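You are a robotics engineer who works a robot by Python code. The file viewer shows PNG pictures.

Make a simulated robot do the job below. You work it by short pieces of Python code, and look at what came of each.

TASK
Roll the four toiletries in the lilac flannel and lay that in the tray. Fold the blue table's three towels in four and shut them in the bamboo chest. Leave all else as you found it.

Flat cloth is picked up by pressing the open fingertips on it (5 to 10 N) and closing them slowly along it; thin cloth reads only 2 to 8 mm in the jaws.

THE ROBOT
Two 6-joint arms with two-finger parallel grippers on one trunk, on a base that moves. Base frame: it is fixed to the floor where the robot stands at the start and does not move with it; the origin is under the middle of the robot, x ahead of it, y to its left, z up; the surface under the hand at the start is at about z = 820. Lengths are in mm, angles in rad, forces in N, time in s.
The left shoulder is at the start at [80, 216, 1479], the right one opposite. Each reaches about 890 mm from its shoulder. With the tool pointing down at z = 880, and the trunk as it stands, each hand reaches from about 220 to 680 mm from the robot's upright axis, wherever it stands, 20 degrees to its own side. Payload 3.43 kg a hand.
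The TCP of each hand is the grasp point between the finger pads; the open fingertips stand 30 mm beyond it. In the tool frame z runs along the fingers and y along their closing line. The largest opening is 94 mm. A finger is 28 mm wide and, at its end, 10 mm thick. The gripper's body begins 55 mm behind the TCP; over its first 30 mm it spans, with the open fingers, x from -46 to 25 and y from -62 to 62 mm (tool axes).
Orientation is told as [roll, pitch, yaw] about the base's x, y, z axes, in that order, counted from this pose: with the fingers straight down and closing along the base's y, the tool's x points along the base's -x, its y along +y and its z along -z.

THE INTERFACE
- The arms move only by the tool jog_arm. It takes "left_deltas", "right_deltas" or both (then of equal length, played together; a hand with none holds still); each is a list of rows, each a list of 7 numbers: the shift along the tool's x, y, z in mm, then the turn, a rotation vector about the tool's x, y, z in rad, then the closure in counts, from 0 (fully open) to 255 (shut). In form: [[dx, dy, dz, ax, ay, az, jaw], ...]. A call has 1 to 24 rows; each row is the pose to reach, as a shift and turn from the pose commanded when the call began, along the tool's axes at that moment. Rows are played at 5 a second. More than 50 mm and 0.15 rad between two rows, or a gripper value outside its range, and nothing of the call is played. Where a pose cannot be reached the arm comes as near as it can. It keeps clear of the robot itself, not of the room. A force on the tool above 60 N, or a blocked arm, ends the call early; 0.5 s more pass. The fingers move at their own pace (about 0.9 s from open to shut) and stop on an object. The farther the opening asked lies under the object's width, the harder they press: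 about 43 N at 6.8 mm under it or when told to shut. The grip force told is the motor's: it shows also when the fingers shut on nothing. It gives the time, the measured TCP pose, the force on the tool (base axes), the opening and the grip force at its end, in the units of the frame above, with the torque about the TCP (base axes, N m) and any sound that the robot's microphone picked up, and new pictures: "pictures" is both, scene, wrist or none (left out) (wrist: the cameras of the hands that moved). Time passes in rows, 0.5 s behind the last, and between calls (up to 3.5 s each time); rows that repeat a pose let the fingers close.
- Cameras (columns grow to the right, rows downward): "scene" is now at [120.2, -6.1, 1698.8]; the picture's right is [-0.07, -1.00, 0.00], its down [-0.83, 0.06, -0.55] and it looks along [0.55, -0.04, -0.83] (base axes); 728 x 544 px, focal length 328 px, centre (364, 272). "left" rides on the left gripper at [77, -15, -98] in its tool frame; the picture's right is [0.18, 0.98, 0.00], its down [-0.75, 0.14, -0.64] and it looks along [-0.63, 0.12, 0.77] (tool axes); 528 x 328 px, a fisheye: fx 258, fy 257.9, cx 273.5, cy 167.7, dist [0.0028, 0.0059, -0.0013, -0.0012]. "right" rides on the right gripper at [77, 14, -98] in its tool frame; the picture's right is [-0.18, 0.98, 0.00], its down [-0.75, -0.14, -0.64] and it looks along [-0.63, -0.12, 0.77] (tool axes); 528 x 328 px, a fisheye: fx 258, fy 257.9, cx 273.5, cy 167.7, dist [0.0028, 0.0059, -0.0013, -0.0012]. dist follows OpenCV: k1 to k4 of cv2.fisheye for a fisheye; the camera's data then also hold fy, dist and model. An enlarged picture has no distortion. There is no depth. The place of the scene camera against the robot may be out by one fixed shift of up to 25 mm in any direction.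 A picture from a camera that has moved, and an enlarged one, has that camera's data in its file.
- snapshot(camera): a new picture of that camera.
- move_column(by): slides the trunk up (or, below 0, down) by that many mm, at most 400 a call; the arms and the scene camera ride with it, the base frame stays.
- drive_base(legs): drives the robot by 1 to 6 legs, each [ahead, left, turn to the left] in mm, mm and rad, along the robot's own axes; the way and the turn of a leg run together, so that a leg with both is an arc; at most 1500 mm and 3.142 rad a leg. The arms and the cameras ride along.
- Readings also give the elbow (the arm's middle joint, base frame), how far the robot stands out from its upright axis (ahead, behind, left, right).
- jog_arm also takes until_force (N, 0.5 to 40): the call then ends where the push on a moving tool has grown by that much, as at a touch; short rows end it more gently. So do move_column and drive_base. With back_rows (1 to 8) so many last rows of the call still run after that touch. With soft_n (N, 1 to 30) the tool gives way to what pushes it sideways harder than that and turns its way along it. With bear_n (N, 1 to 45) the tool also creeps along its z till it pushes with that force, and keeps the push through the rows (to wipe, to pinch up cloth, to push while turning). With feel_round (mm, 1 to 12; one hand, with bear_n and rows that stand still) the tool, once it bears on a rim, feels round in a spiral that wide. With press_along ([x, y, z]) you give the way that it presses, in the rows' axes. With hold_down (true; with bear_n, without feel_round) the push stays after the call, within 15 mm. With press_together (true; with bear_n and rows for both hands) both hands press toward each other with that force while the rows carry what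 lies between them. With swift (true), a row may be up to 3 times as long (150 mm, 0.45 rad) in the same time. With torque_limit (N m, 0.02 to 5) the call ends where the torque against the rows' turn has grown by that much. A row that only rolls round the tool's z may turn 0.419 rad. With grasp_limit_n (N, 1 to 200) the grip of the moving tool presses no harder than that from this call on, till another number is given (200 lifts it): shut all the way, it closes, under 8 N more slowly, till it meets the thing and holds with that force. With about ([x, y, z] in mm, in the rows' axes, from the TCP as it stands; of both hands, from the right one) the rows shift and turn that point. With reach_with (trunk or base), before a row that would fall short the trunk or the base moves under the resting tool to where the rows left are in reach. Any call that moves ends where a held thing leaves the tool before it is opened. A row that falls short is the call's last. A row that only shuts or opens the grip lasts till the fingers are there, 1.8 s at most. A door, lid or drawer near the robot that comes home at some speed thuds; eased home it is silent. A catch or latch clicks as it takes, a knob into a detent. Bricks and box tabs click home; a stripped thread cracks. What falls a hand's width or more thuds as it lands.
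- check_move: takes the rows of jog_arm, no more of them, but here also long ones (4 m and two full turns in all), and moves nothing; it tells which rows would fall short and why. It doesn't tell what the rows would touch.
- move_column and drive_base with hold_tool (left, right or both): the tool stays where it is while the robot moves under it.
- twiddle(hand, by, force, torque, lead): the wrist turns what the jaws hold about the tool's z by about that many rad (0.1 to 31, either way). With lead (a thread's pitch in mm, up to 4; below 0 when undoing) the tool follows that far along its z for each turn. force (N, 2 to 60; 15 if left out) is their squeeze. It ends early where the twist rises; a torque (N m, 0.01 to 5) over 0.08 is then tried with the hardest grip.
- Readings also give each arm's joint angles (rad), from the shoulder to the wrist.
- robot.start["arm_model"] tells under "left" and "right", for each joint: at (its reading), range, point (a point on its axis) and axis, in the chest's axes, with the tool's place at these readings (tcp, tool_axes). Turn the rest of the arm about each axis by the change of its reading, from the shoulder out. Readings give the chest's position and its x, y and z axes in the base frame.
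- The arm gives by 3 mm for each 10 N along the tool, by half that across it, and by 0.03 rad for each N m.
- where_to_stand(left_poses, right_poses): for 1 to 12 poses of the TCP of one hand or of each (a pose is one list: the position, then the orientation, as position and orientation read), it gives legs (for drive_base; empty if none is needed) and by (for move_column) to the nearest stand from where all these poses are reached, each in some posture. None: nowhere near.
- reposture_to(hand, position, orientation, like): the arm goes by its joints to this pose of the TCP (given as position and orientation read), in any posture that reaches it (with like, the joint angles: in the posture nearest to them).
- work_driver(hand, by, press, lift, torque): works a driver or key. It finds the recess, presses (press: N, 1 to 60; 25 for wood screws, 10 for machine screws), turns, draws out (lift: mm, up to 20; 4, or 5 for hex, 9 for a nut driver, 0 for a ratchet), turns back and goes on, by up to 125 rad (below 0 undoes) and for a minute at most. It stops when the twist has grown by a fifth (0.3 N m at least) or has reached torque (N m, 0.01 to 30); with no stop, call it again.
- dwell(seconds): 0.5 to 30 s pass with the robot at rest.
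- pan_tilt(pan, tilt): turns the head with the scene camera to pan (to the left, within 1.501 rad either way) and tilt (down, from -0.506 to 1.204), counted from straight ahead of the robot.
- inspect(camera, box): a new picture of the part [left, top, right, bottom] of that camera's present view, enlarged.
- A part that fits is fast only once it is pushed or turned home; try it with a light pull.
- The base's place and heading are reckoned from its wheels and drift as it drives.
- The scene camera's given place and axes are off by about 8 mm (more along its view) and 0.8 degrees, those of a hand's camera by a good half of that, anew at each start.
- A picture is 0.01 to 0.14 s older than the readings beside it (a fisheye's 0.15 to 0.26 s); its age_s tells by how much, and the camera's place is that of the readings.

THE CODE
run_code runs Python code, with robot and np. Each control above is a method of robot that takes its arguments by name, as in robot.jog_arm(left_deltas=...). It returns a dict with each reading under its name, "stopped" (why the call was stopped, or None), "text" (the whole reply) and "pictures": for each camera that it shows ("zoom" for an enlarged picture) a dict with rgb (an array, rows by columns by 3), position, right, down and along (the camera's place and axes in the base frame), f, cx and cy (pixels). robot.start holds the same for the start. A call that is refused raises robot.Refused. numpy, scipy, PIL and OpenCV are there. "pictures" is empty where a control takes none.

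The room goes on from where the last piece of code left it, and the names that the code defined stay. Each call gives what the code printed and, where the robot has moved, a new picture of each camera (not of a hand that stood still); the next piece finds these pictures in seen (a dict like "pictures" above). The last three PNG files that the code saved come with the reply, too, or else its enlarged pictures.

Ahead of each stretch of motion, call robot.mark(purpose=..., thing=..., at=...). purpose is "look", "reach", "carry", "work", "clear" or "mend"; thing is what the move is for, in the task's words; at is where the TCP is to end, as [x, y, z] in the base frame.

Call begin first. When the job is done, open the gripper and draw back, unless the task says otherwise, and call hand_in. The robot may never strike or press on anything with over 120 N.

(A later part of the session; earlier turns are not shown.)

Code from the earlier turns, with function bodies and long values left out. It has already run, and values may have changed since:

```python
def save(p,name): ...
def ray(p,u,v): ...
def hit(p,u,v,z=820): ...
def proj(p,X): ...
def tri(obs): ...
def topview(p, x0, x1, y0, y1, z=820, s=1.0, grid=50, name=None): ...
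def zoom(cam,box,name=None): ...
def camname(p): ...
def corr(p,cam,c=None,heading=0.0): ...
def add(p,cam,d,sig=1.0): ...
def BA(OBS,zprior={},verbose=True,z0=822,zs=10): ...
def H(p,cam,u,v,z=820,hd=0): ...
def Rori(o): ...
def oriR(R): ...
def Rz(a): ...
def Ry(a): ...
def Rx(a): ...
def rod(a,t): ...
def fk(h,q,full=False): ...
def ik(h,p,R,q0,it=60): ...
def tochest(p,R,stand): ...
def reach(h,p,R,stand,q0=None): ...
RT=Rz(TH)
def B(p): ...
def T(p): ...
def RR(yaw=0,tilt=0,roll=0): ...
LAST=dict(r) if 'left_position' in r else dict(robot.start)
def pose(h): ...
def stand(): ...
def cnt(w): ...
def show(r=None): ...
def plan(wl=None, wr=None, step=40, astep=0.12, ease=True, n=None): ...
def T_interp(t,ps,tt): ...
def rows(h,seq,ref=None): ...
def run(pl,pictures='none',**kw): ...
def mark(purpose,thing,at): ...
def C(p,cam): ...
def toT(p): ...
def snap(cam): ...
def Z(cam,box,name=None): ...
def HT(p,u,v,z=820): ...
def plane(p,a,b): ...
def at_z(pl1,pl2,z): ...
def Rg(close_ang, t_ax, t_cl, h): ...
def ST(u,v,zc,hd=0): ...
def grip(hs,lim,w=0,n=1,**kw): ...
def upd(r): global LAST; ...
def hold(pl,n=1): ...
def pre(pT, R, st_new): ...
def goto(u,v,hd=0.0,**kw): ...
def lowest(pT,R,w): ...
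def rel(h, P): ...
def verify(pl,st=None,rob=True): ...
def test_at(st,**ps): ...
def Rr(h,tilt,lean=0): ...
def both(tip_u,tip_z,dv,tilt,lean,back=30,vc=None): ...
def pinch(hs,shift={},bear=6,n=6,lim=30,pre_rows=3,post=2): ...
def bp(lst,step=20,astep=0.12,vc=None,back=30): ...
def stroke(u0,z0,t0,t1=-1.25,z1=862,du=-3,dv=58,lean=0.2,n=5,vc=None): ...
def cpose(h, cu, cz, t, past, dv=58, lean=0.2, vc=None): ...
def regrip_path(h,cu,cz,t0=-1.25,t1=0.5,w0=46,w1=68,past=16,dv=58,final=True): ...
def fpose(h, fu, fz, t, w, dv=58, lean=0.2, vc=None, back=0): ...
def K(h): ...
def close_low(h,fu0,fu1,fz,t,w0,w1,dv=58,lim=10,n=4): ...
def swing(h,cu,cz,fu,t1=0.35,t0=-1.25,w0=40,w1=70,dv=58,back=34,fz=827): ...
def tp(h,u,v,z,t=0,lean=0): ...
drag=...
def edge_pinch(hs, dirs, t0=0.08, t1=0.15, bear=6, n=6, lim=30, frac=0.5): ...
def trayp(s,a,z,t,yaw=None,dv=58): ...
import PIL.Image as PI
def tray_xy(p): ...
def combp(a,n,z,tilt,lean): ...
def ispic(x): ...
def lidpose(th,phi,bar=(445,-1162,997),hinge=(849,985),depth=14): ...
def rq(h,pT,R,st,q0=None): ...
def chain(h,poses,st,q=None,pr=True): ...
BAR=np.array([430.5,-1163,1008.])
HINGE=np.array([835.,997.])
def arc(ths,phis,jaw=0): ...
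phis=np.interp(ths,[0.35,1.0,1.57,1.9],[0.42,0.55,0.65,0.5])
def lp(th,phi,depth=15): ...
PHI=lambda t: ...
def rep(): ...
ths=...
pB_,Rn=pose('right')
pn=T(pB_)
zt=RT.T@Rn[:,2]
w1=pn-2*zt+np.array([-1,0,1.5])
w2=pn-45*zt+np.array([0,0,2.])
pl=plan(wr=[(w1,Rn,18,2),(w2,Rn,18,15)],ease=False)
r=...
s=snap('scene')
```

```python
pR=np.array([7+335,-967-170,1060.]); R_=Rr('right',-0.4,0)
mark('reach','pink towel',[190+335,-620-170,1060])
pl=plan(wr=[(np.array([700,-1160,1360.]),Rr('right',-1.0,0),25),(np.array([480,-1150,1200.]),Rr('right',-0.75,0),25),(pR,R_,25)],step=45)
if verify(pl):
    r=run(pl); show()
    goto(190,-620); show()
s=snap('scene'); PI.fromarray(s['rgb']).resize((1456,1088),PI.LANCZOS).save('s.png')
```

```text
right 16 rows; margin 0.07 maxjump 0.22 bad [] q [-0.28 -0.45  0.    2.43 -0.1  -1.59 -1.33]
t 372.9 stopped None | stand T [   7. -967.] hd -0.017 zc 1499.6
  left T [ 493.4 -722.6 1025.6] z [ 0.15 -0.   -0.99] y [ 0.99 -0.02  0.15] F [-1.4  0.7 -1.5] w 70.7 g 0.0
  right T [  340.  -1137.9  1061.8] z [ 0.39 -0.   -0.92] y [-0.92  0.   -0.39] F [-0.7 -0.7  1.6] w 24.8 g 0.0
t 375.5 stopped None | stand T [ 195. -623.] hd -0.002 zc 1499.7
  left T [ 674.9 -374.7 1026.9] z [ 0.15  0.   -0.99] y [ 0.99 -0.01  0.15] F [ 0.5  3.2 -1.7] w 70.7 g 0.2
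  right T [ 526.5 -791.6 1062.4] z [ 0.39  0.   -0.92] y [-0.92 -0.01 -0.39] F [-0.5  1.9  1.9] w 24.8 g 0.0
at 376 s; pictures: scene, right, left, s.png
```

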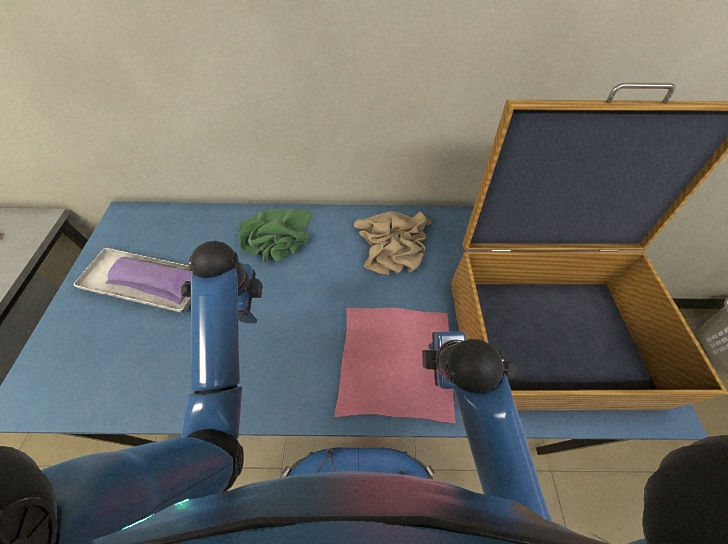

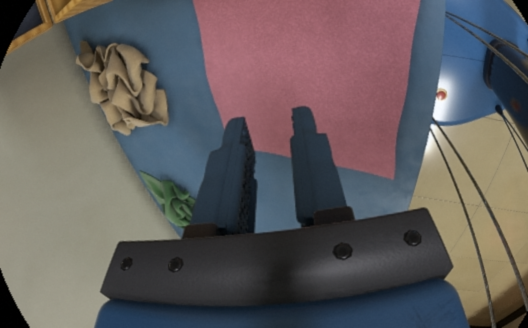

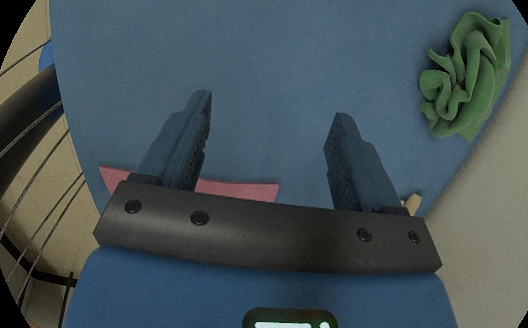

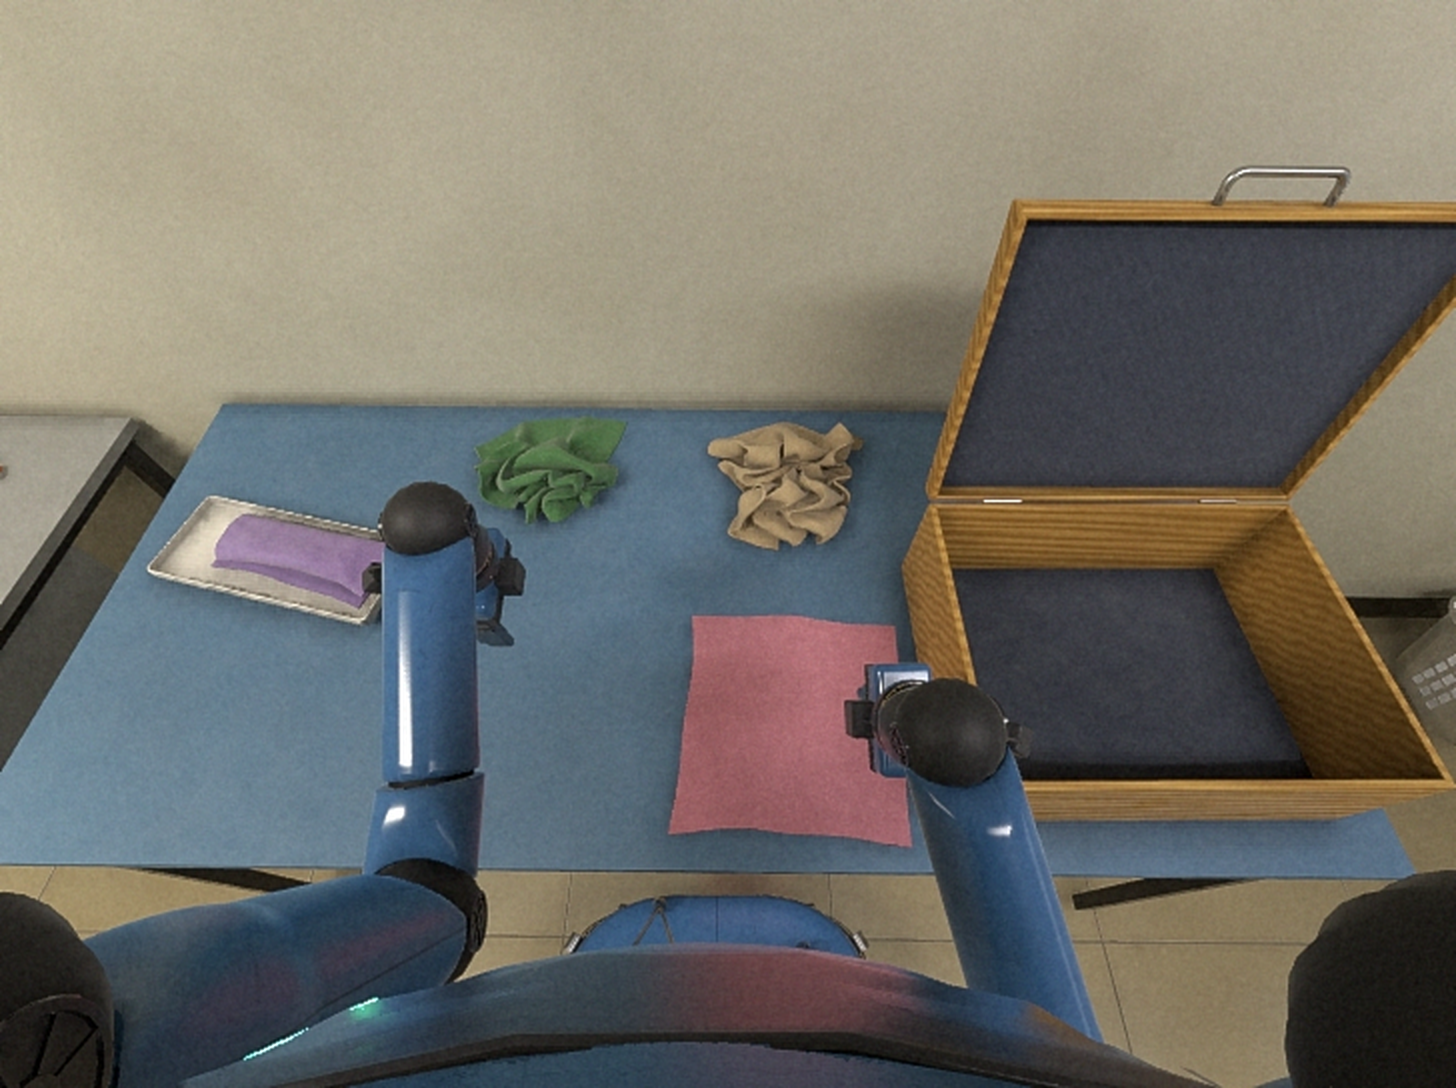

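```python
s=snap('scene'); SC3=s
PK=[HT(s,*q,823) for q in [(334.3,416.5),(455,423),(447.5,313),(346.3,308)]]
print('pink',np.round(PK)[:,:2].tolist())
print('chest rim',[np.round(HT(s,*q,997)[:2]).tolist() for q in [(465,251),(645,252),(727,392)]],'floor',[np.round(HT(s,*q,830)[:2]).tolist() for q in [(477,284),(607,284),(656,390)]],'bottom',np.round(HT(s,451,283,820)),np.round(HT(s,672,410,820)))
print('table front',np.round(HT(s,10,431,820)),np.round(HT(s,707,438,820)))
zg1=Z('scene',[228,198,323,270],'zg.png'); zb1=Z('scene',[343,203,443,280],'zb.png')
zgl1=Z('left',[400,0,528,150],'zgl.png'); zbr1=Z('right',[60,25,185,150])
```

```text
pink [[453.0, -570.0], [437.0, -871.0], [739.0, -895.0], [756.0, -592.0]]
chest rim [[840.0, -919.0], [838.0, -1410.0], [470.0, -1410.0]] floor [[836.0, -1000.0], [837.0, -1412.0], [514.0, -1408.0]] bottom [ 846. -922.  820.] [  467. -1433.   820.]
table front [423. 219. 820.] [  402. -1486.   820.]
at 376 s; pictures: zg.png, zb.png, zgl.png
```

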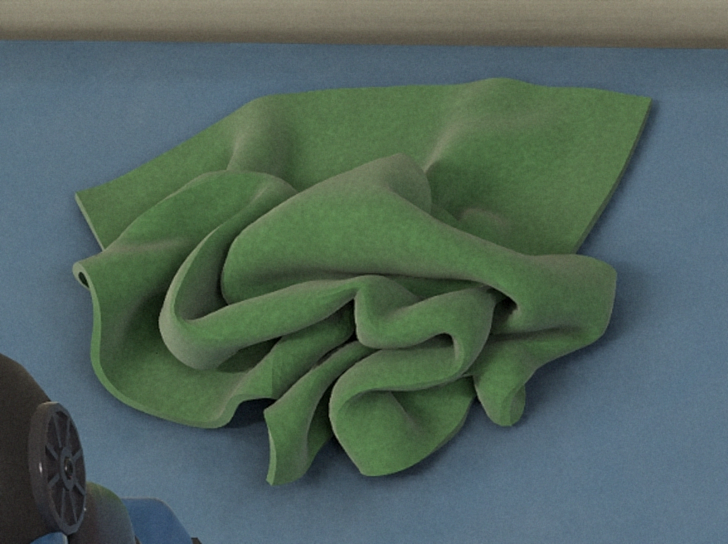

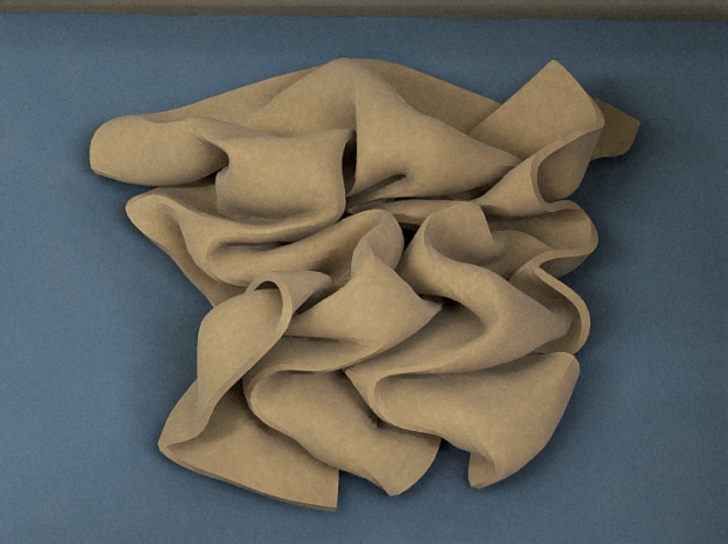

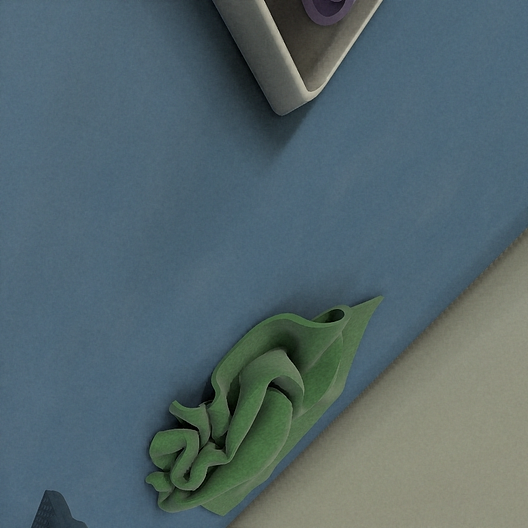

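```python
def yawR(R,a): return RT@Rz(a)@RT.T@R
def tipP(tip,R): return np.array(tip,float)-30*(RT.T@R[:,2])
RL=yawR(Rr('left',0,0),-0.03)
p=tipP([598,-612,826],RL)
mark('reach','pink towel',p)
pl=plan(wl=[(p+[0,10,60],RL,70,42),(p,RL,70,20)])
if verify(pl):
    r=run(pl); show()
    mark('work','pink towel',p+[8,125,0])
    drag({'left':np.array([8,125,0.])},n=8,bear=4); show()
s=snap('scene')
```

```text
left 13 rows; margin 0.2 maxjump 0.12 bad [] q [-0.55  0.1   0.    1.33  0.   -1.43 -1.04]
t 379.5 stopped None | stand T [ 195. -622.] hd -0.009 zc 1499.7
  left T [ 599.2 -610.   855.7] z [-0. -0. -1.] y [ 1.   -0.03 -0.  ] F [-0.2  0.9  0.2] w 69.8 g 0.0
  right T [ 528.3 -788.9 1062.3] z [ 0.39  0.   -0.92] y [-0.92 -0.01 -0.39] F [-0.6 -0.1  0.6] w 24.8 g 0.1
t 382.0 stopped None | stand T [ 195. -622.] hd -0.009 zc 1499.7
  left T [ 607.5 -486.6  854.4] z [ 0.   -0.01 -1.  ] y [ 1.   -0.03  0.  ] F [-2.5 -3.8  3.1] w 69.8 g 0.1
  right T [ 527.9 -789.  1062.4] z [ 0.39  0.   -0.92] y [-0.92 -0.01 -0.39] F [-1.  -0.3  0.9] w 24.8 g 0.2
at 382 s; pictures: scene, left
```

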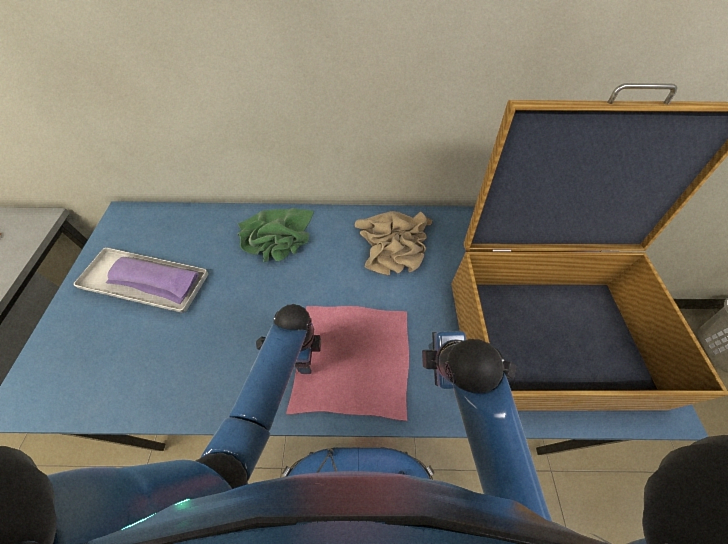

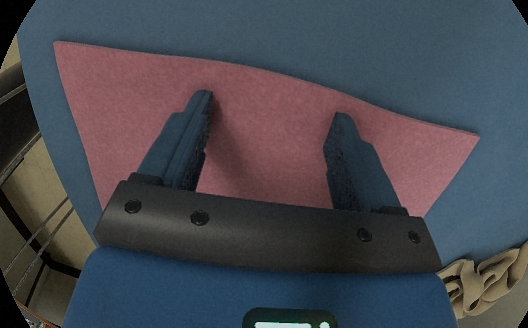

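```python
import cv2
def cmask(pic,col):
    rgb=pic['rgb'].astype(float); R_,G_,B_=[cv2.GaussianBlur(rgb[...,i],(0,0),1.0) for i in range(3)]
    if col=='pink': m=(R_>1.25*G_)&(B_>0.85*G_)&(R_>B_)&(R_>50)
    elif col=='green': m=(G_>1.08*R_)&(G_>1.15*B_)
    elif col=='beige': m=(R_>1.08*G_)&(G_>1.08*B_)&(B_>0.45*R_)
    return m.astype(np.uint8)
def outline(pic,col,z=822):
    m=cmask(pic,col); cs,_=cv2.findContours(m,cv2.RETR_EXTERNAL,cv2.CHAIN_APPROX_NONE)
    c=max(cs,key=cv2.contourArea)[:,0,:].astype(float)
    return np.array([HT(pic,x+0.0,y+0.0,z)[:2] for x,y in c[::2]]),c[::2]
def corners4(P,ang=0):
    out={}
    for nm,a in [('FL',np.pi/4),('NL',3*np.pi/4),('NR',-3*np.pi/4),('FR',-np.pi/4)]:
        d=np.array([np.cos(a+ang),np.sin(a+ang)]); out[nm]=P[np.argmax(P@d)]
    return out
zp=Z('scene',[265,290,435,432],'zp.png')
P,c=outline(zp,'pink'); CN=corners4(P); print({k:np.round(v,1).tolist() for k,v in CN.items()})
l=snap('left'); print('left cam NL,FL',np.round(HT(l,54,42,823),1),np.round(HT(l,480,135,823),1))
def edge_u(P,v,side):
    Q=P[np.abs(P[:,1]-v)<3]; return Q[:,0].min() if side=='near' else Q[:,0].max()
for v in np.arange(-465,-750,-25): print(v,round(edge_u(P,v,'near'),1),round(edge_u(P,v,'far'),1))
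```

```text
{'FL': [762.5, -470.6], 'NL': [460.6, -447.1], 'NR': [444.8, -749.5], 'FR': [744.7, -771.3]}
left cam NL,FL [ 464.4 -440.8  823. ] [ 760.1 -462.6  823. ]
-465 460.5 579.8
-490 462.9 762.5
-515 465.4 761.7
-540 465.9 760.9
-565 463.4 761.8
-590 460.3 762.7
-615 458.4 762.7
-640 457.8 760.1
-665 455.9 754.9
-690 452.2 750.6
-715 447.9 748.0
-740 444.2 747.2
at 382 s; pictures: zp.png
```

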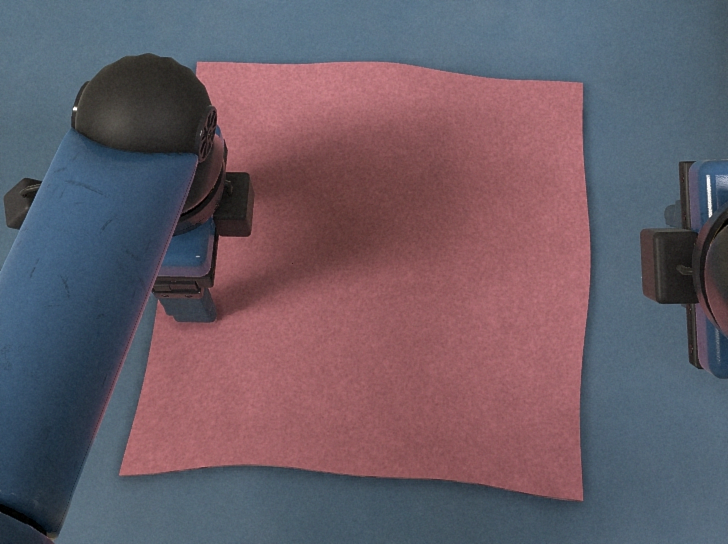

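```python
yl,yr=0.03,-0.12
RL=yawR(Rr('left',-0.08,0),yl); RR_=yawR(Rr('right',-0.08,0),yr)
tl=np.array([473,-464,845.]); tr=np.array([457.5,-726,845.])
mark('reach','pink towel',tipP(tr,RR_))
pl0=T(pose('left')[0]); pr0=T(pose('right')[0])
pl=hold(plan(wl=[(pl0+[-4,0,22],None,70),(tipP(tl+[30,-4,15],RL),RL,30),(tipP(tl,RL),RL,25)],
        wr=[(pr0*0.8+0.2*tipP(tr,RR_),None,25),(tipP(tr+[8,-5,40],RR_),RR_,25),(tipP(tr,RR_),RR_,25)],step=40),1)
if verify(pl):
    r=run(pl); show()
    zl=Z('left',[190,20,370,200],'zl.png'); zr=Z('right',[180,20,360,200],'zr.png')
```

```text
left 8 rows; margin 0.49 maxjump 0.11 bad [] q [-0.3  -0.45  0.    1.89 -0.03 -1.37 -1.22]
right 8 rows; margin 0.17 maxjump 0.11 bad [] q [-0.61 -0.41  0.    1.86 -0.05 -1.4  -0.84]
t 384.7 stopped None | stand T [ 195. -622.] hd -0.009 zc 1499.7
  left T [ 470.4 -462.7  872.7] z [ 0.08  0.01 -1.  ] y [1.   0.03 0.08] F [-0.3 -0.2 -0.5] w 25.7 g 0.1
  right T [ 455.1 -726.3  874.5] z [ 0.08 -0.01 -1.  ] y [-0.99  0.12 -0.08] F [0.4 2.6 1.9] w 24.8 g 0.1
at 385 s; pictures: scene, right, left, zl.png, zr.png
```

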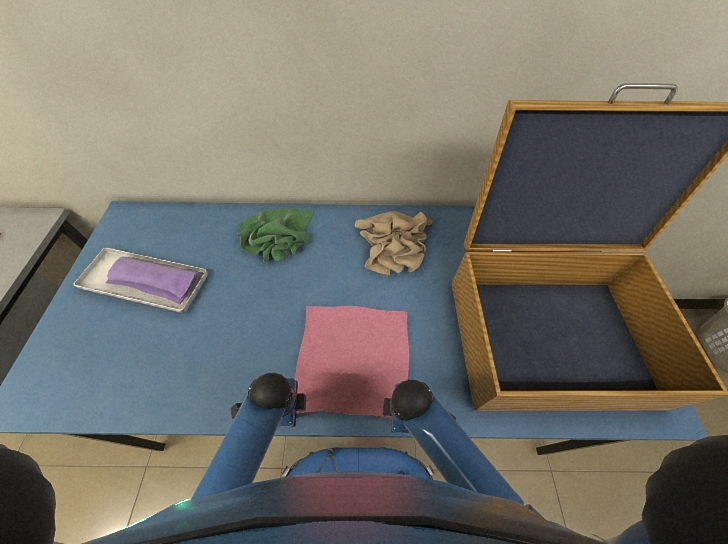

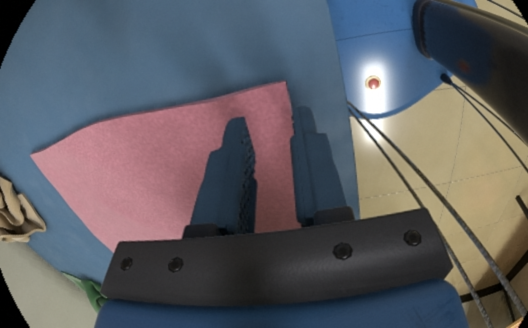

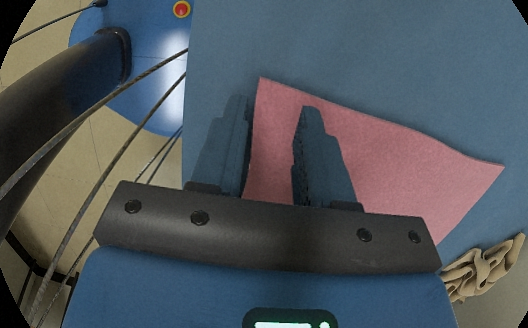

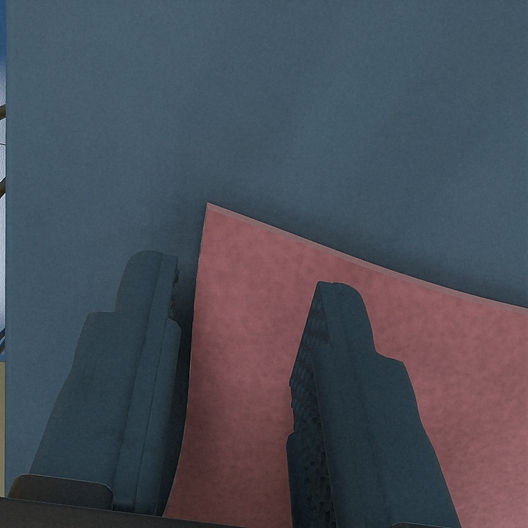

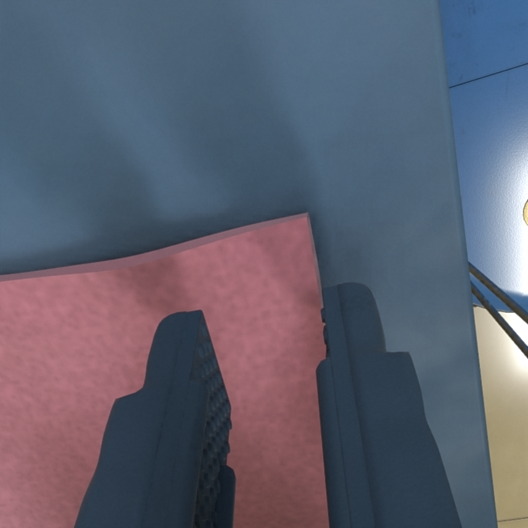

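```python
l=snap('left'); rr_=snap('right'); s=snap('scene')
print('L corner',np.round(HT(zl,207,204,820.5),1),'edge',[np.round(HT(zl,*q,823)[:2],1).tolist() for q in [(201,250),(194,320),(190,370)]])
print('R corner',np.round(HT(zr,308,213,820.5),1),'edge',[np.round(HT(zr,*q,823)[:2],1).tolist() for q in [(314,250),(319,290)]])
print('far L',np.round(HT(l,503.5,166.5,822),1),'far R',np.round(HT(rr_,31,154,822),1))
print('scene far',np.round(HT(s,306,306.5,823),1),np.round(HT(s,407.3,311.5,823),1))
```

```text
L corner [ 461.7 -442.2  820.5] edge [[462.1, -452.5], [463.7, -471.7], [465.3, -487.4]]
R corner [ 446.  -745.9  820.5] edge [[446.6, -737.7], [448.2, -727.2]]
far L [ 756.  -466.1  822. ] far R [ 749.9 -771.   822. ]
scene far [ 761.1 -468.8  823. ] [ 744.9 -773.   823. ]
at 385 s; pictures: none, as the robot has not moved
```

```python
tl=np.array([473.5,-463,825.]); tr=np.array([458,-726,825.])
pl=plan(wl=[(tipP(tl,RL),RL,25)],wr=[(tipP(tr,RR_),RR_,25)],step=12)
r=run(pl)
edge_pinch(['left','right'],{'left':np.array([-np.cos(yl),-np.sin(yl),0]),'right':np.array([-np.cos(yr),-np.sin(yr),0])}); show()
zl=Z('left',[190,20,370,200],'zl.png'); zr=Z('right',[180,20,360,200],'zr.png')
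```

```text
Traceback (most recent call last):
  File "code139", line 5, in <module>
    edge_pinch(['left','right'],{'left':np.array([-np.cos(yl),-np.sin(yl),0]),'right':np.array([-np.cos(yr),-np.sin(yr),0])}); show()
    ~~~~~~~~~~^^^^^^^^^^^^^^^^^^^^^^^^^^^^^^^^^^^^^^^^^^^^^^^^^^^^^^^^^^^^^^^^^^^^^^^^^^^^^^^^^^^^^^^^^^^^^^^^^^^^^^^^^^^^^^^
  File "code91", line 6, in edge_pinch
    p,R=pose(h);w=JAW[h];d=np.array([*dirs[h],0.]);tip=p+30*R[:,2];ax=B(np.cross([0,0,1],d));seq=[(p,R,w)]*3
                                                                        ~~~~~~~~^^^^^^^^^^^
ValueError: incompatible dimensions for cross product
(dimension must be 2 or 3)
at 386 s; pictures: scene, right, left
```

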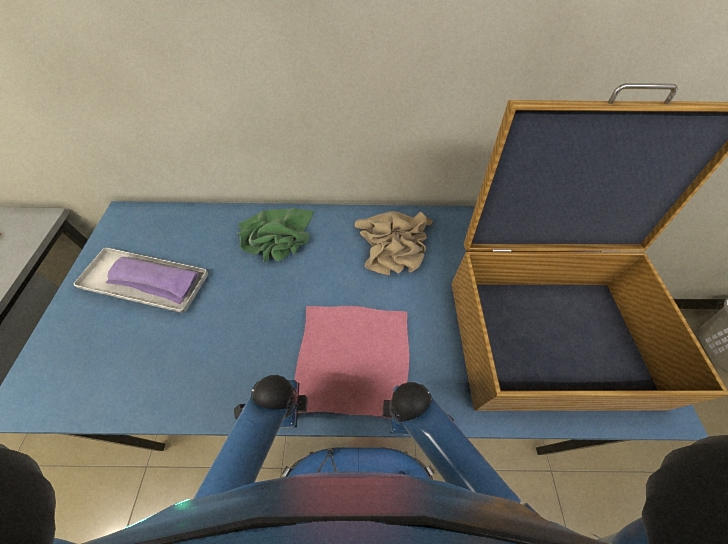

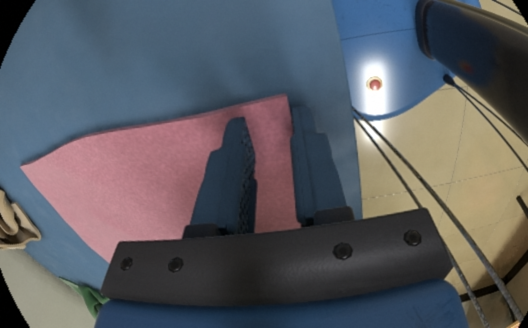

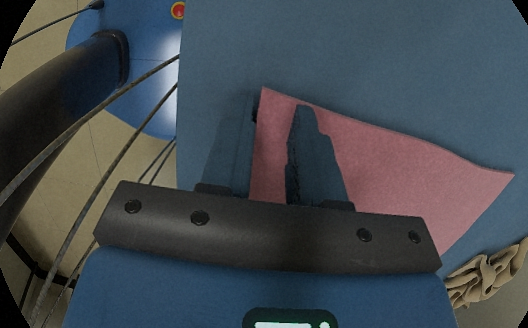

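```python
show()
edge_pinch(['left','right'],{'left':np.array([-np.cos(yl),-np.sin(yl)]),'right':np.array([-np.cos(yr),-np.sin(yr)])}); show()
zl=Z('left',[190,20,370,200],'zl.png'); zr=Z('right',[180,20,360,200],'zr.png')
```

```text
t 386.0 stopped None | stand T [ 195. -622.] hd -0.009 zc 1499.7
  left T [ 471.5 -463.4  855. ] z [ 0.08  0.   -1.  ] y [1.   0.02 0.08] F [ 1.4 -1.9 -1.9] w 22.9 g 0.2
  right T [ 455.6 -725.9  854.8] z [ 0.08 -0.   -1.  ] y [-0.99  0.12 -0.08] F [2.1 1.8 2. ] w 24.8 g 0.1
t 388.7 stopped None | stand T [ 195. -623.] hd -0.009 zc 1499.7
  left T [ 481.2 -463.1  853.4] z [ 0.15  0.   -0.99] y [0.99 0.03 0.15] F [-3.  -1.2  6.2] w 3.1 g 26.0
  right T [ 466.9 -726.6  854.2] z [ 0.15 -0.01 -0.99] y [-0.98  0.11 -0.15] F [1.5 2.9 5.4] w 4.7 g 33.3
at 389 s; pictures: scene, right, left, zl.png, zr.png
```

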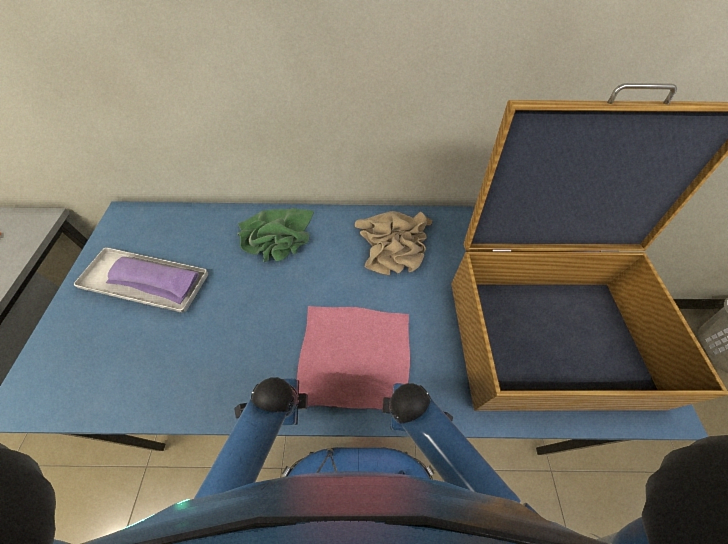

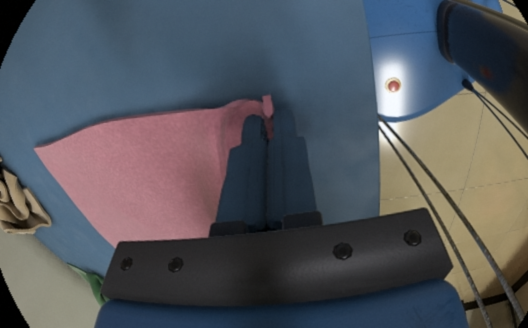

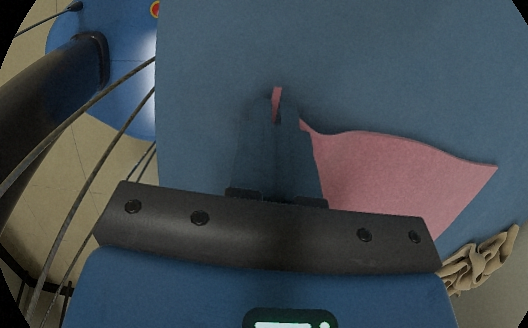

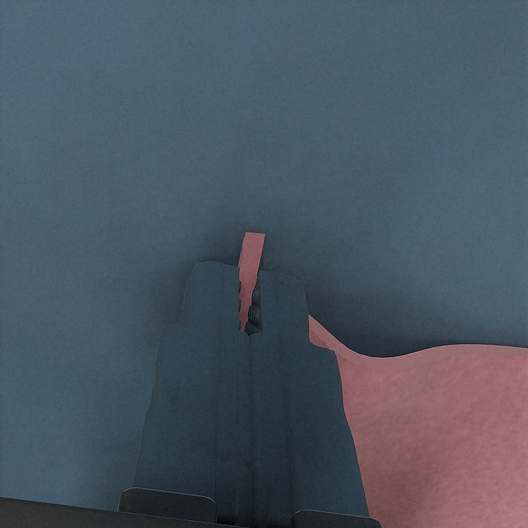

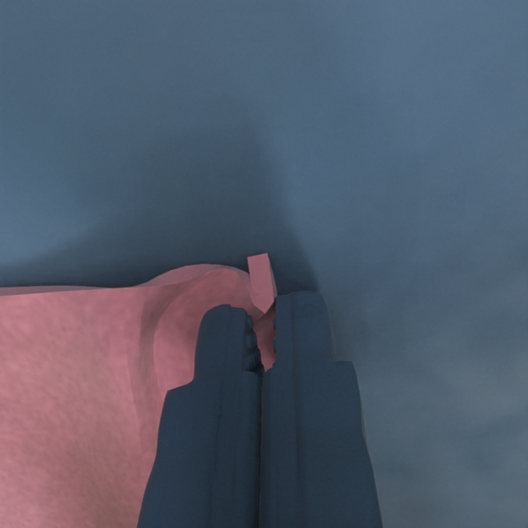

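```python
def tipT(h):
    p,R=pose(h); return T(p)+30*(RT.T@R[:,2])
zp=Z('scene',[265,290,435,432]); P,c=outline(zp,'pink'); CN=corners4(P); print({k:np.round(v,1).tolist() for k,v in CN.items()})
a={'left':tipT('left'),'right':tipT('right')}; print(a)
off=np.array([0,4.])
b={'left':np.array([*(CN['FL']+off+[-16,-21]),834]),'right':np.array([*(CN['FR']+off+[-14,21]),834])}
print(b,np.linalg.norm(a['left']-a['right']),np.linalg.norm(b['left']-b['right']))
def foldpath(a,b,H,y0,y1,t0,t1,ss,h,jaw=0):
    W=[]
    for s_ in ss:
        f=(1-np.cos(np.pi*s_))/2; f=0.6*f+0.4*s_
        tip=a+(b-a)*f+np.array([0,0,H*np.sin(np.pi*s_)])
        R=yawR(Rr(h,t0+(t1-t0)*s_,0),y0+(y1-y0)*s_)
        W.append((tipP(tip,R),R,jaw))
    return W
ss=np.linspace(0.05,0.93,12)
mark('work','pink towel',b['right']+[0,0,30])
pl=plan(wl=foldpath(a['left'],b['left'],118,yl,-0.02,-0.15,0.1,ss,'left'),wr=foldpath(a['right'],b['right'],118,yr,-0.08,-0.15,0.1,ss,'right'),step=24)
if verify(pl):
    r=run(hold(pl,2)); show()
    zp=Z('scene',[265,270,435,412],'zp.png')
```

```text
{'FL': [761.4, -475.3], 'NL': [478.7, -497.1], 'NR': [535.0, -759.1], 'FR': [735.8, -776.1]}
{'left': array([ 485.62670995, -463.0817595 ,  823.72802005]), 'right': array([ 471.30369897, -727.05847075,  824.52809423])}
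{'left': array([ 745.4, -492.3,  834. ]), 'right': array([ 721.8, -751.1,  834. ])} 264.3662097246832 259.87381553361627
left 16 rows; margin 0.2 maxjump 0.16 bad [] q [-0.17  0.42  0.    0.99  0.01 -1.48 -1.41]
right 16 rows; margin 0.2 maxjump 0.15 bad [] q [-0.19  0.35  0.    1.09  0.02 -1.52 -1.3 ]
t 392.7 stopped None | stand T [ 195. -622.] hd -0.009 zc 1499.7
  left T [ 739.  -491.7  886.9] z [-0.07  0.   -1.  ] y [ 1.   -0.02 -0.07] F [-1.3 -0.7 -0.3] w 2.8 g 25.7
  right T [ 714.3 -751.9  887.1] z [-0.08  0.01 -1.  ] y [-0.99  0.09  0.08] F [-0.2  2.2  0.9] w 2.8 g 25.2
at 393 s; pictures: scene, right, left, zp.png
```

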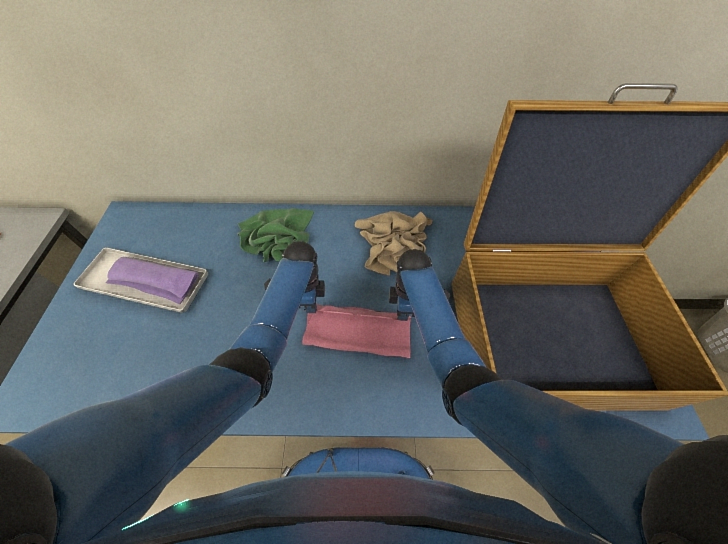

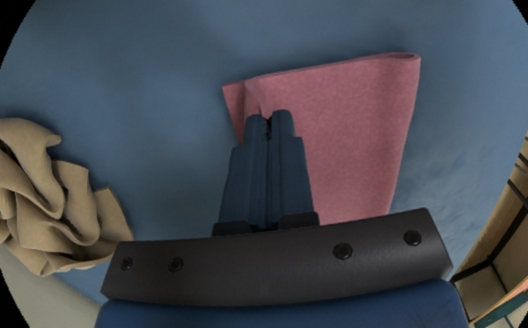

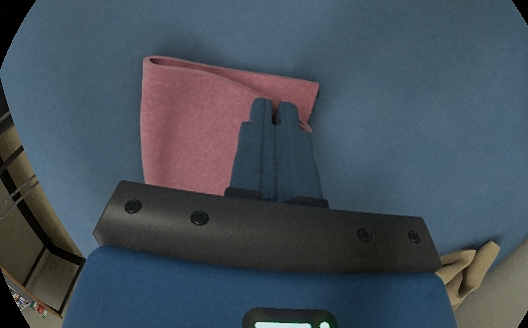

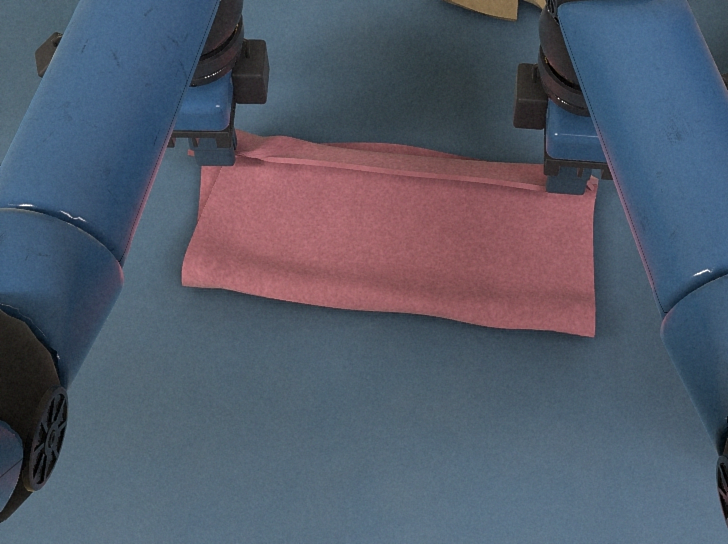

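```python
zl=Z('left',[190,30,370,210],'zl.png'); zr=Z('right',[170,30,350,210],'zr.png'); zq=Z('scene',[295,285,425,365],'zq.png')
```

```text
at 393 s; pictures: zl.png, zr.png, zq.png
```

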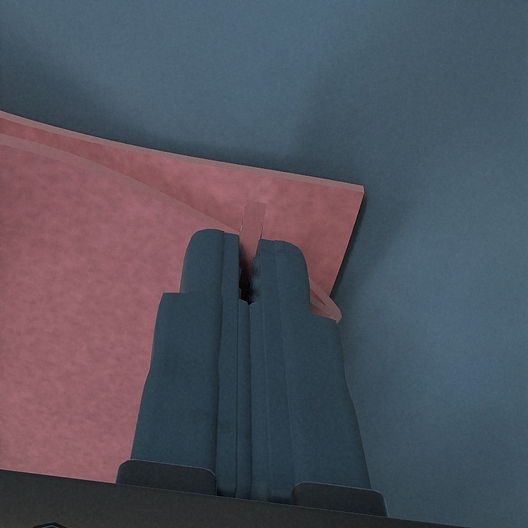

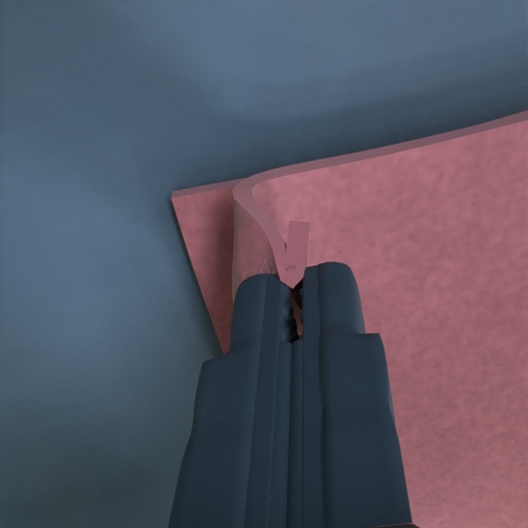

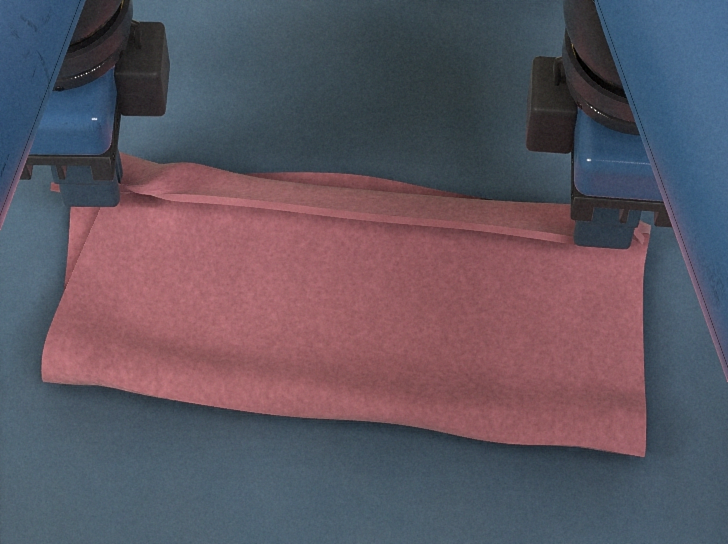

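```python
l=snap('left'); rr_=snap('right')
print('crease scene',np.round(HT(zq,42,380,826),1),np.round(HT(zq,645,455,826),1),np.round(HT(zq,340,421,826),1))
print('crease L cam',np.round(HT(l,143,61,828),1),' R cam',np.round(HT(rr_,420.5,57,828),1))
print('bottom far L',np.round(HT(zl,364,187,820.5),1),'R',np.round(HT(zr,172,194,820.5),1))
print('tips',tipT('left'),tipT('right'))
p,e=tri([(zr,234,190),(zq,645,205)]); print(p,e)
```

```text
crease scene [ 641.5 -470.5  826. ] [ 603.2 -769.8  826. ] [ 620.4 -619.9  826. ]
crease L cam [ 639.3 -472.4  828. ]  R cam [ 599.6 -763.9  828. ]
bottom far L [ 762.4 -472.8  820.5] R [ 738.6 -775.2  820.5]
tips [ 736.72822074 -491.6452815   856.98433546] [ 711.94449783 -751.62549693  857.19608338]
[ 723.14624055 -778.87734132  849.54403444] [array([-11.7,  17.3]), array([4.7, 7.1])]
at 393 s; pictures: none, as the robot has not moved
```

```python
FAR={'left':np.array([762.4,-492.5]),'right':np.array([738.6,-755.])}
eu=np.array([np.cos(-0.08),np.sin(-0.08)])
def dh(h,d,z,t,yaw,jaw=0):
    R=yawR(Rr(h,t,0),yaw); tip=np.array([*(FAR[h]-d*eu),820+z]); return (tipP(tip,R),R,jaw)
seq=[(70,92,0.05),(122,132,0.0),(166,120,-0.05),(166,116,-0.03),(138,104,0.02),(100,74,0.08),(62,44,0.15),(28,22,0.2)]
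mark('mend','pink towel',dh('right',28,22,0.2,-0.08)[0])
pl=plan(wl=[dh('left',d,z,t,-0.06) for d,z,t in seq],wr=[dh('right',d,z,t,-0.09) for d,z,t in seq],step=22)
if verify(pl):
    r=run(hold(pl,2)); show()
    zl=Z('left',[120,20,370,210],'zl.png'); zr=Z('right',[190,20,440,210],'zr.png'); zq=Z('scene',[290,285,425,375],'zq.png')
```

```text
left 18 rows; margin 0.18 maxjump 0.22 bad [] q [-0.16  0.56  0.    0.67  0.02 -1.43 -1.47]
right 18 rows; margin 0.17 maxjump 0.19 bad [] q [-0.18  0.46  0.    0.84  0.05 -1.5  -1.32]
t 396.9 stopped None | stand T [ 195. -622.] hd -0.009 zc 1499.7
  left T [ 739.9 -490.6  872. ] z [-0.2   0.01 -0.98] y [ 0.98 -0.06 -0.2 ] F [-1.  -0.8 -1.6] w 2.8 g 25.4
  right T [ 717.1 -753.1  871.7] z [-0.2   0.02 -0.98] y [-0.98  0.09  0.2 ] F [2.4 3.2 1.2] w 2.8 g 25.3
at 397 s; pictures: scene, right, left, zl.png, zr.png, zq.png
```

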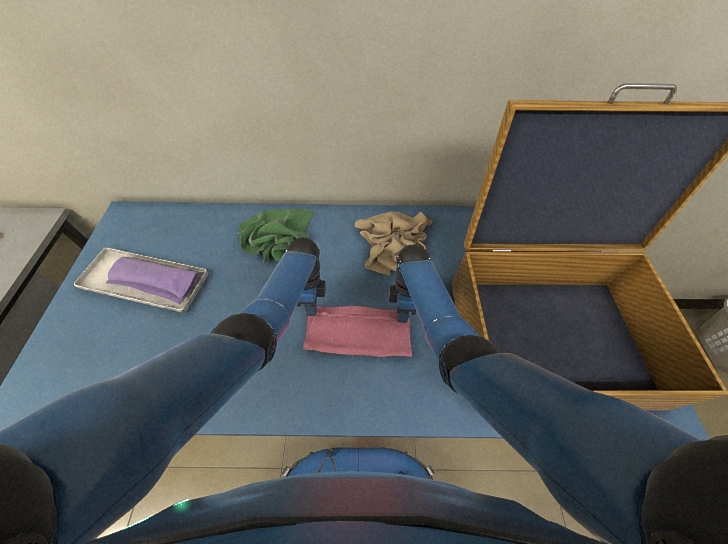

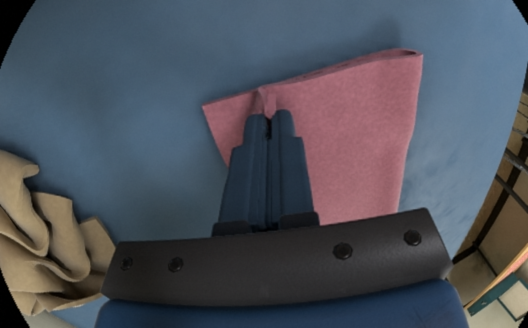

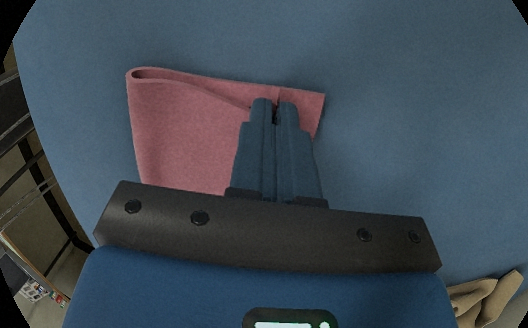

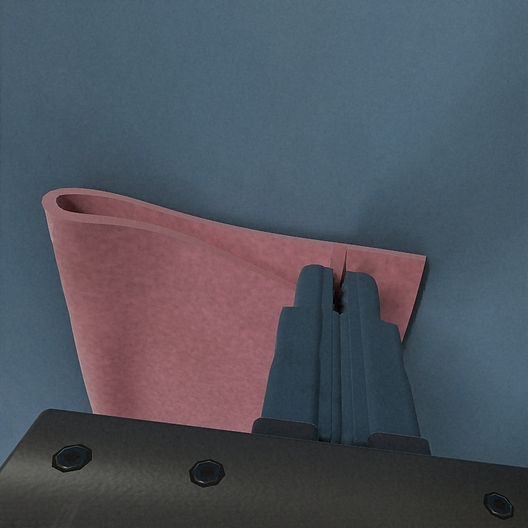

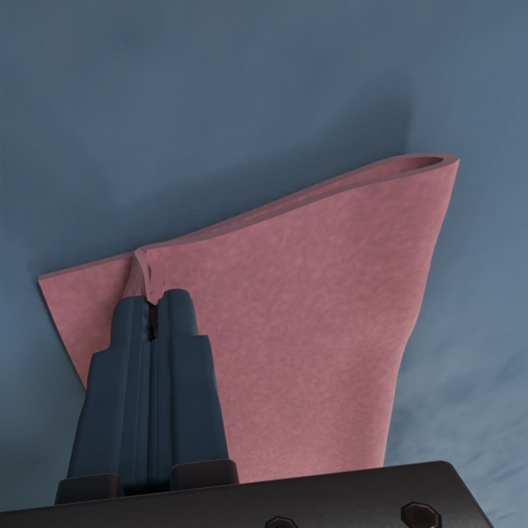

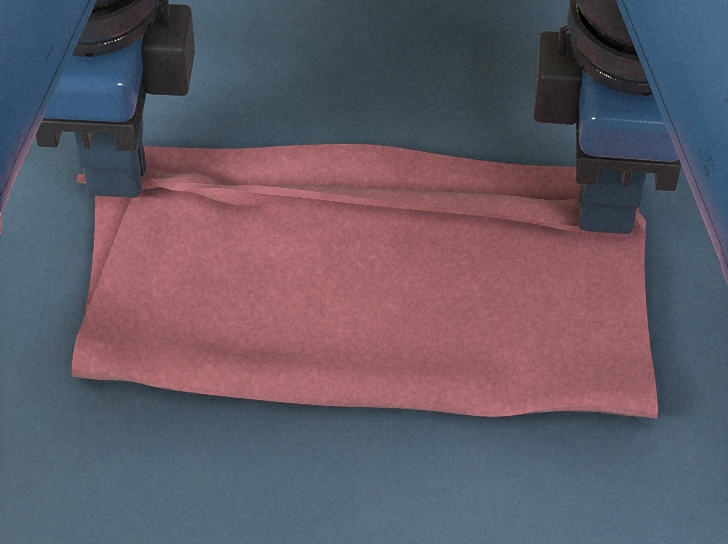

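```python
print('crease scene',np.round(HT(zq,73,374,826),1),np.round(HT(zq,657,415,826),1),np.round(HT(zq,350,406,826),1))
print('crease L cam',np.round(HT(zl,42,201,828),1),' R cam',np.round(HT(zr,459,159,826),1))
print('bottom far L',np.round(HT(zl,426,256,820.5),1),'R',np.round(HT(zr,38,278,820.5),1))
print('tips',tipT('left'),tipT('right'))
print(tri([(zl,340,243),(zq,78,178)]))
zl2=Z('left',[235,70,335,150],'zl.png'); zr2=Z('right',[215,70,315,150],'zr.png'); zq2=Z('scene',[295,300,345,340],'zq.png')
```

```text
crease scene [ 627.6 -474.5  826. ] [ 606.  -774.6  826. ] [ 610.7 -617.6  826. ]
crease L cam [ 617.7 -478.1  828. ]  R cam [ 592.7 -765.2  826. ]
bottom far L [ 760.3 -472.1  820.5] R [ 747.3 -774.7  820.5]
tips [ 733.90676828 -490.14108014  842.60403624] [ 711.08377447 -752.47530838  842.32213689]
(array([ 732.56433369, -467.91826727,  837.99583983]), [array([1.8, 3. ]), array([-1.4,  1.4])])
at 397 s; pictures: zl.png, zr.png, zq.png
```

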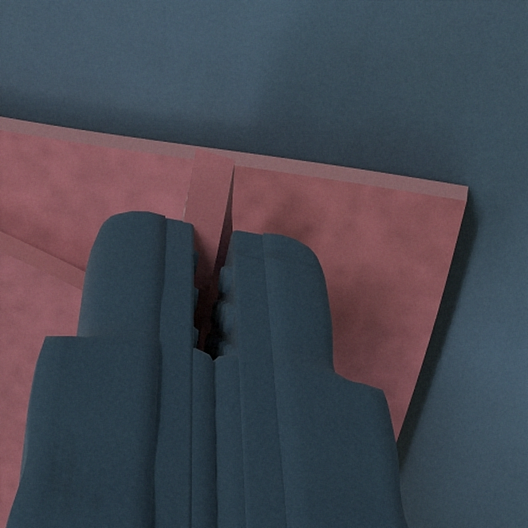

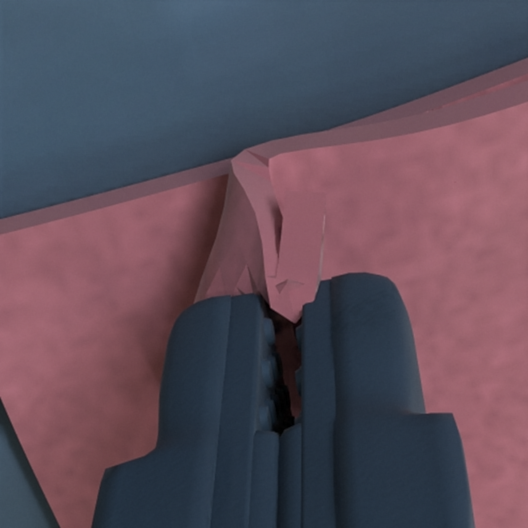

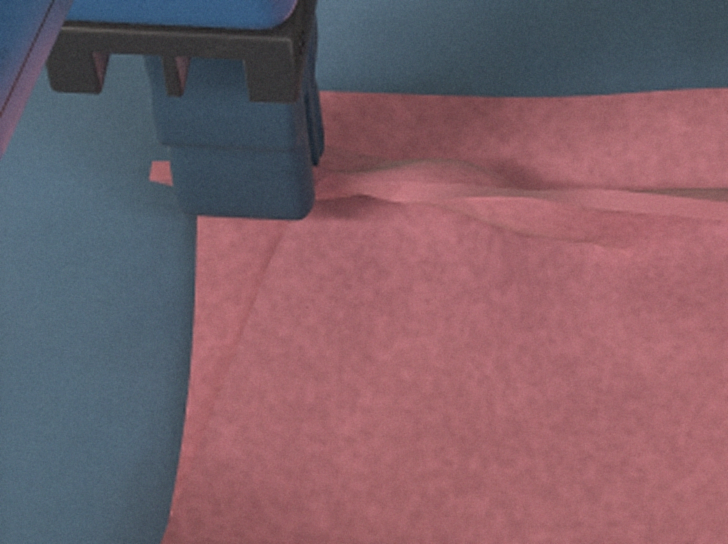

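```python
FAR={'left':np.array([760.3,-491.]),'right':np.array([745,-754.])}
seq=[(18,15,0.2,0),(15,13,0.2,17),(13,13,0.2,17),(-14,13,0.17,17),(-25,45,0.05,25)]
mark('clear','pink towel',dh('right',-25,45,0.05,-0.08)[0])
pl=plan(wl=[dh('left',d,z,t,-0.06,j)+(10,) for d,z,t,j in seq[:4]]+[dh('left',*seq[4][:3],-0.06,25)+(25,)],wr=[dh('right',d,z,t,-0.09,j)+(10,) for d,z,t,j in seq[:4]]+[dh('right',*seq[4][:3],-0.09,25)+(25,)],ease=False)
print(type(pl), pl.keys() if isinstance(pl,dict) else len(pl))
for x in pl['left']: print(np.round(T(x[0]),1),x[2])
verify(pl)
```

```text
<class 'dict'> dict_keys(['left', 'right'])
[ 744.9 -490.   867.2] 0.0
[ 749.3 -490.   863.6] 5.3336757189923985
[ 753.1 -490.3  862.4] 17.0
[ 761.7 -491.   862.4] 17.0
[ 773.3 -491.9  862.5] 17.0
[ 781.5 -492.6  865.7] 19.016790049753013
[ 786.7 -493.1  895. ] 25.0
left 7 rows; margin 0.0 maxjump 2.14 bad [3, 4, 5, 6] q [ 0.03  2.16  0.    0.03 -1.96  1.06 -3.  ]
right 7 rows; margin 0.18 maxjump 0.46 bad [] q [-0.17  0.53  0.    0.82  0.01 -1.4  -1.33]
check: left hand would fall short: row 4, 5, 6 (row 4: the arm is stretched; short by 7.0 mm and 0.0 rad; another posture of the arm reaches the last pose; with reach_with the robot looks for a place from which the rows are in reach)
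at 397 s; pictures: scene
```

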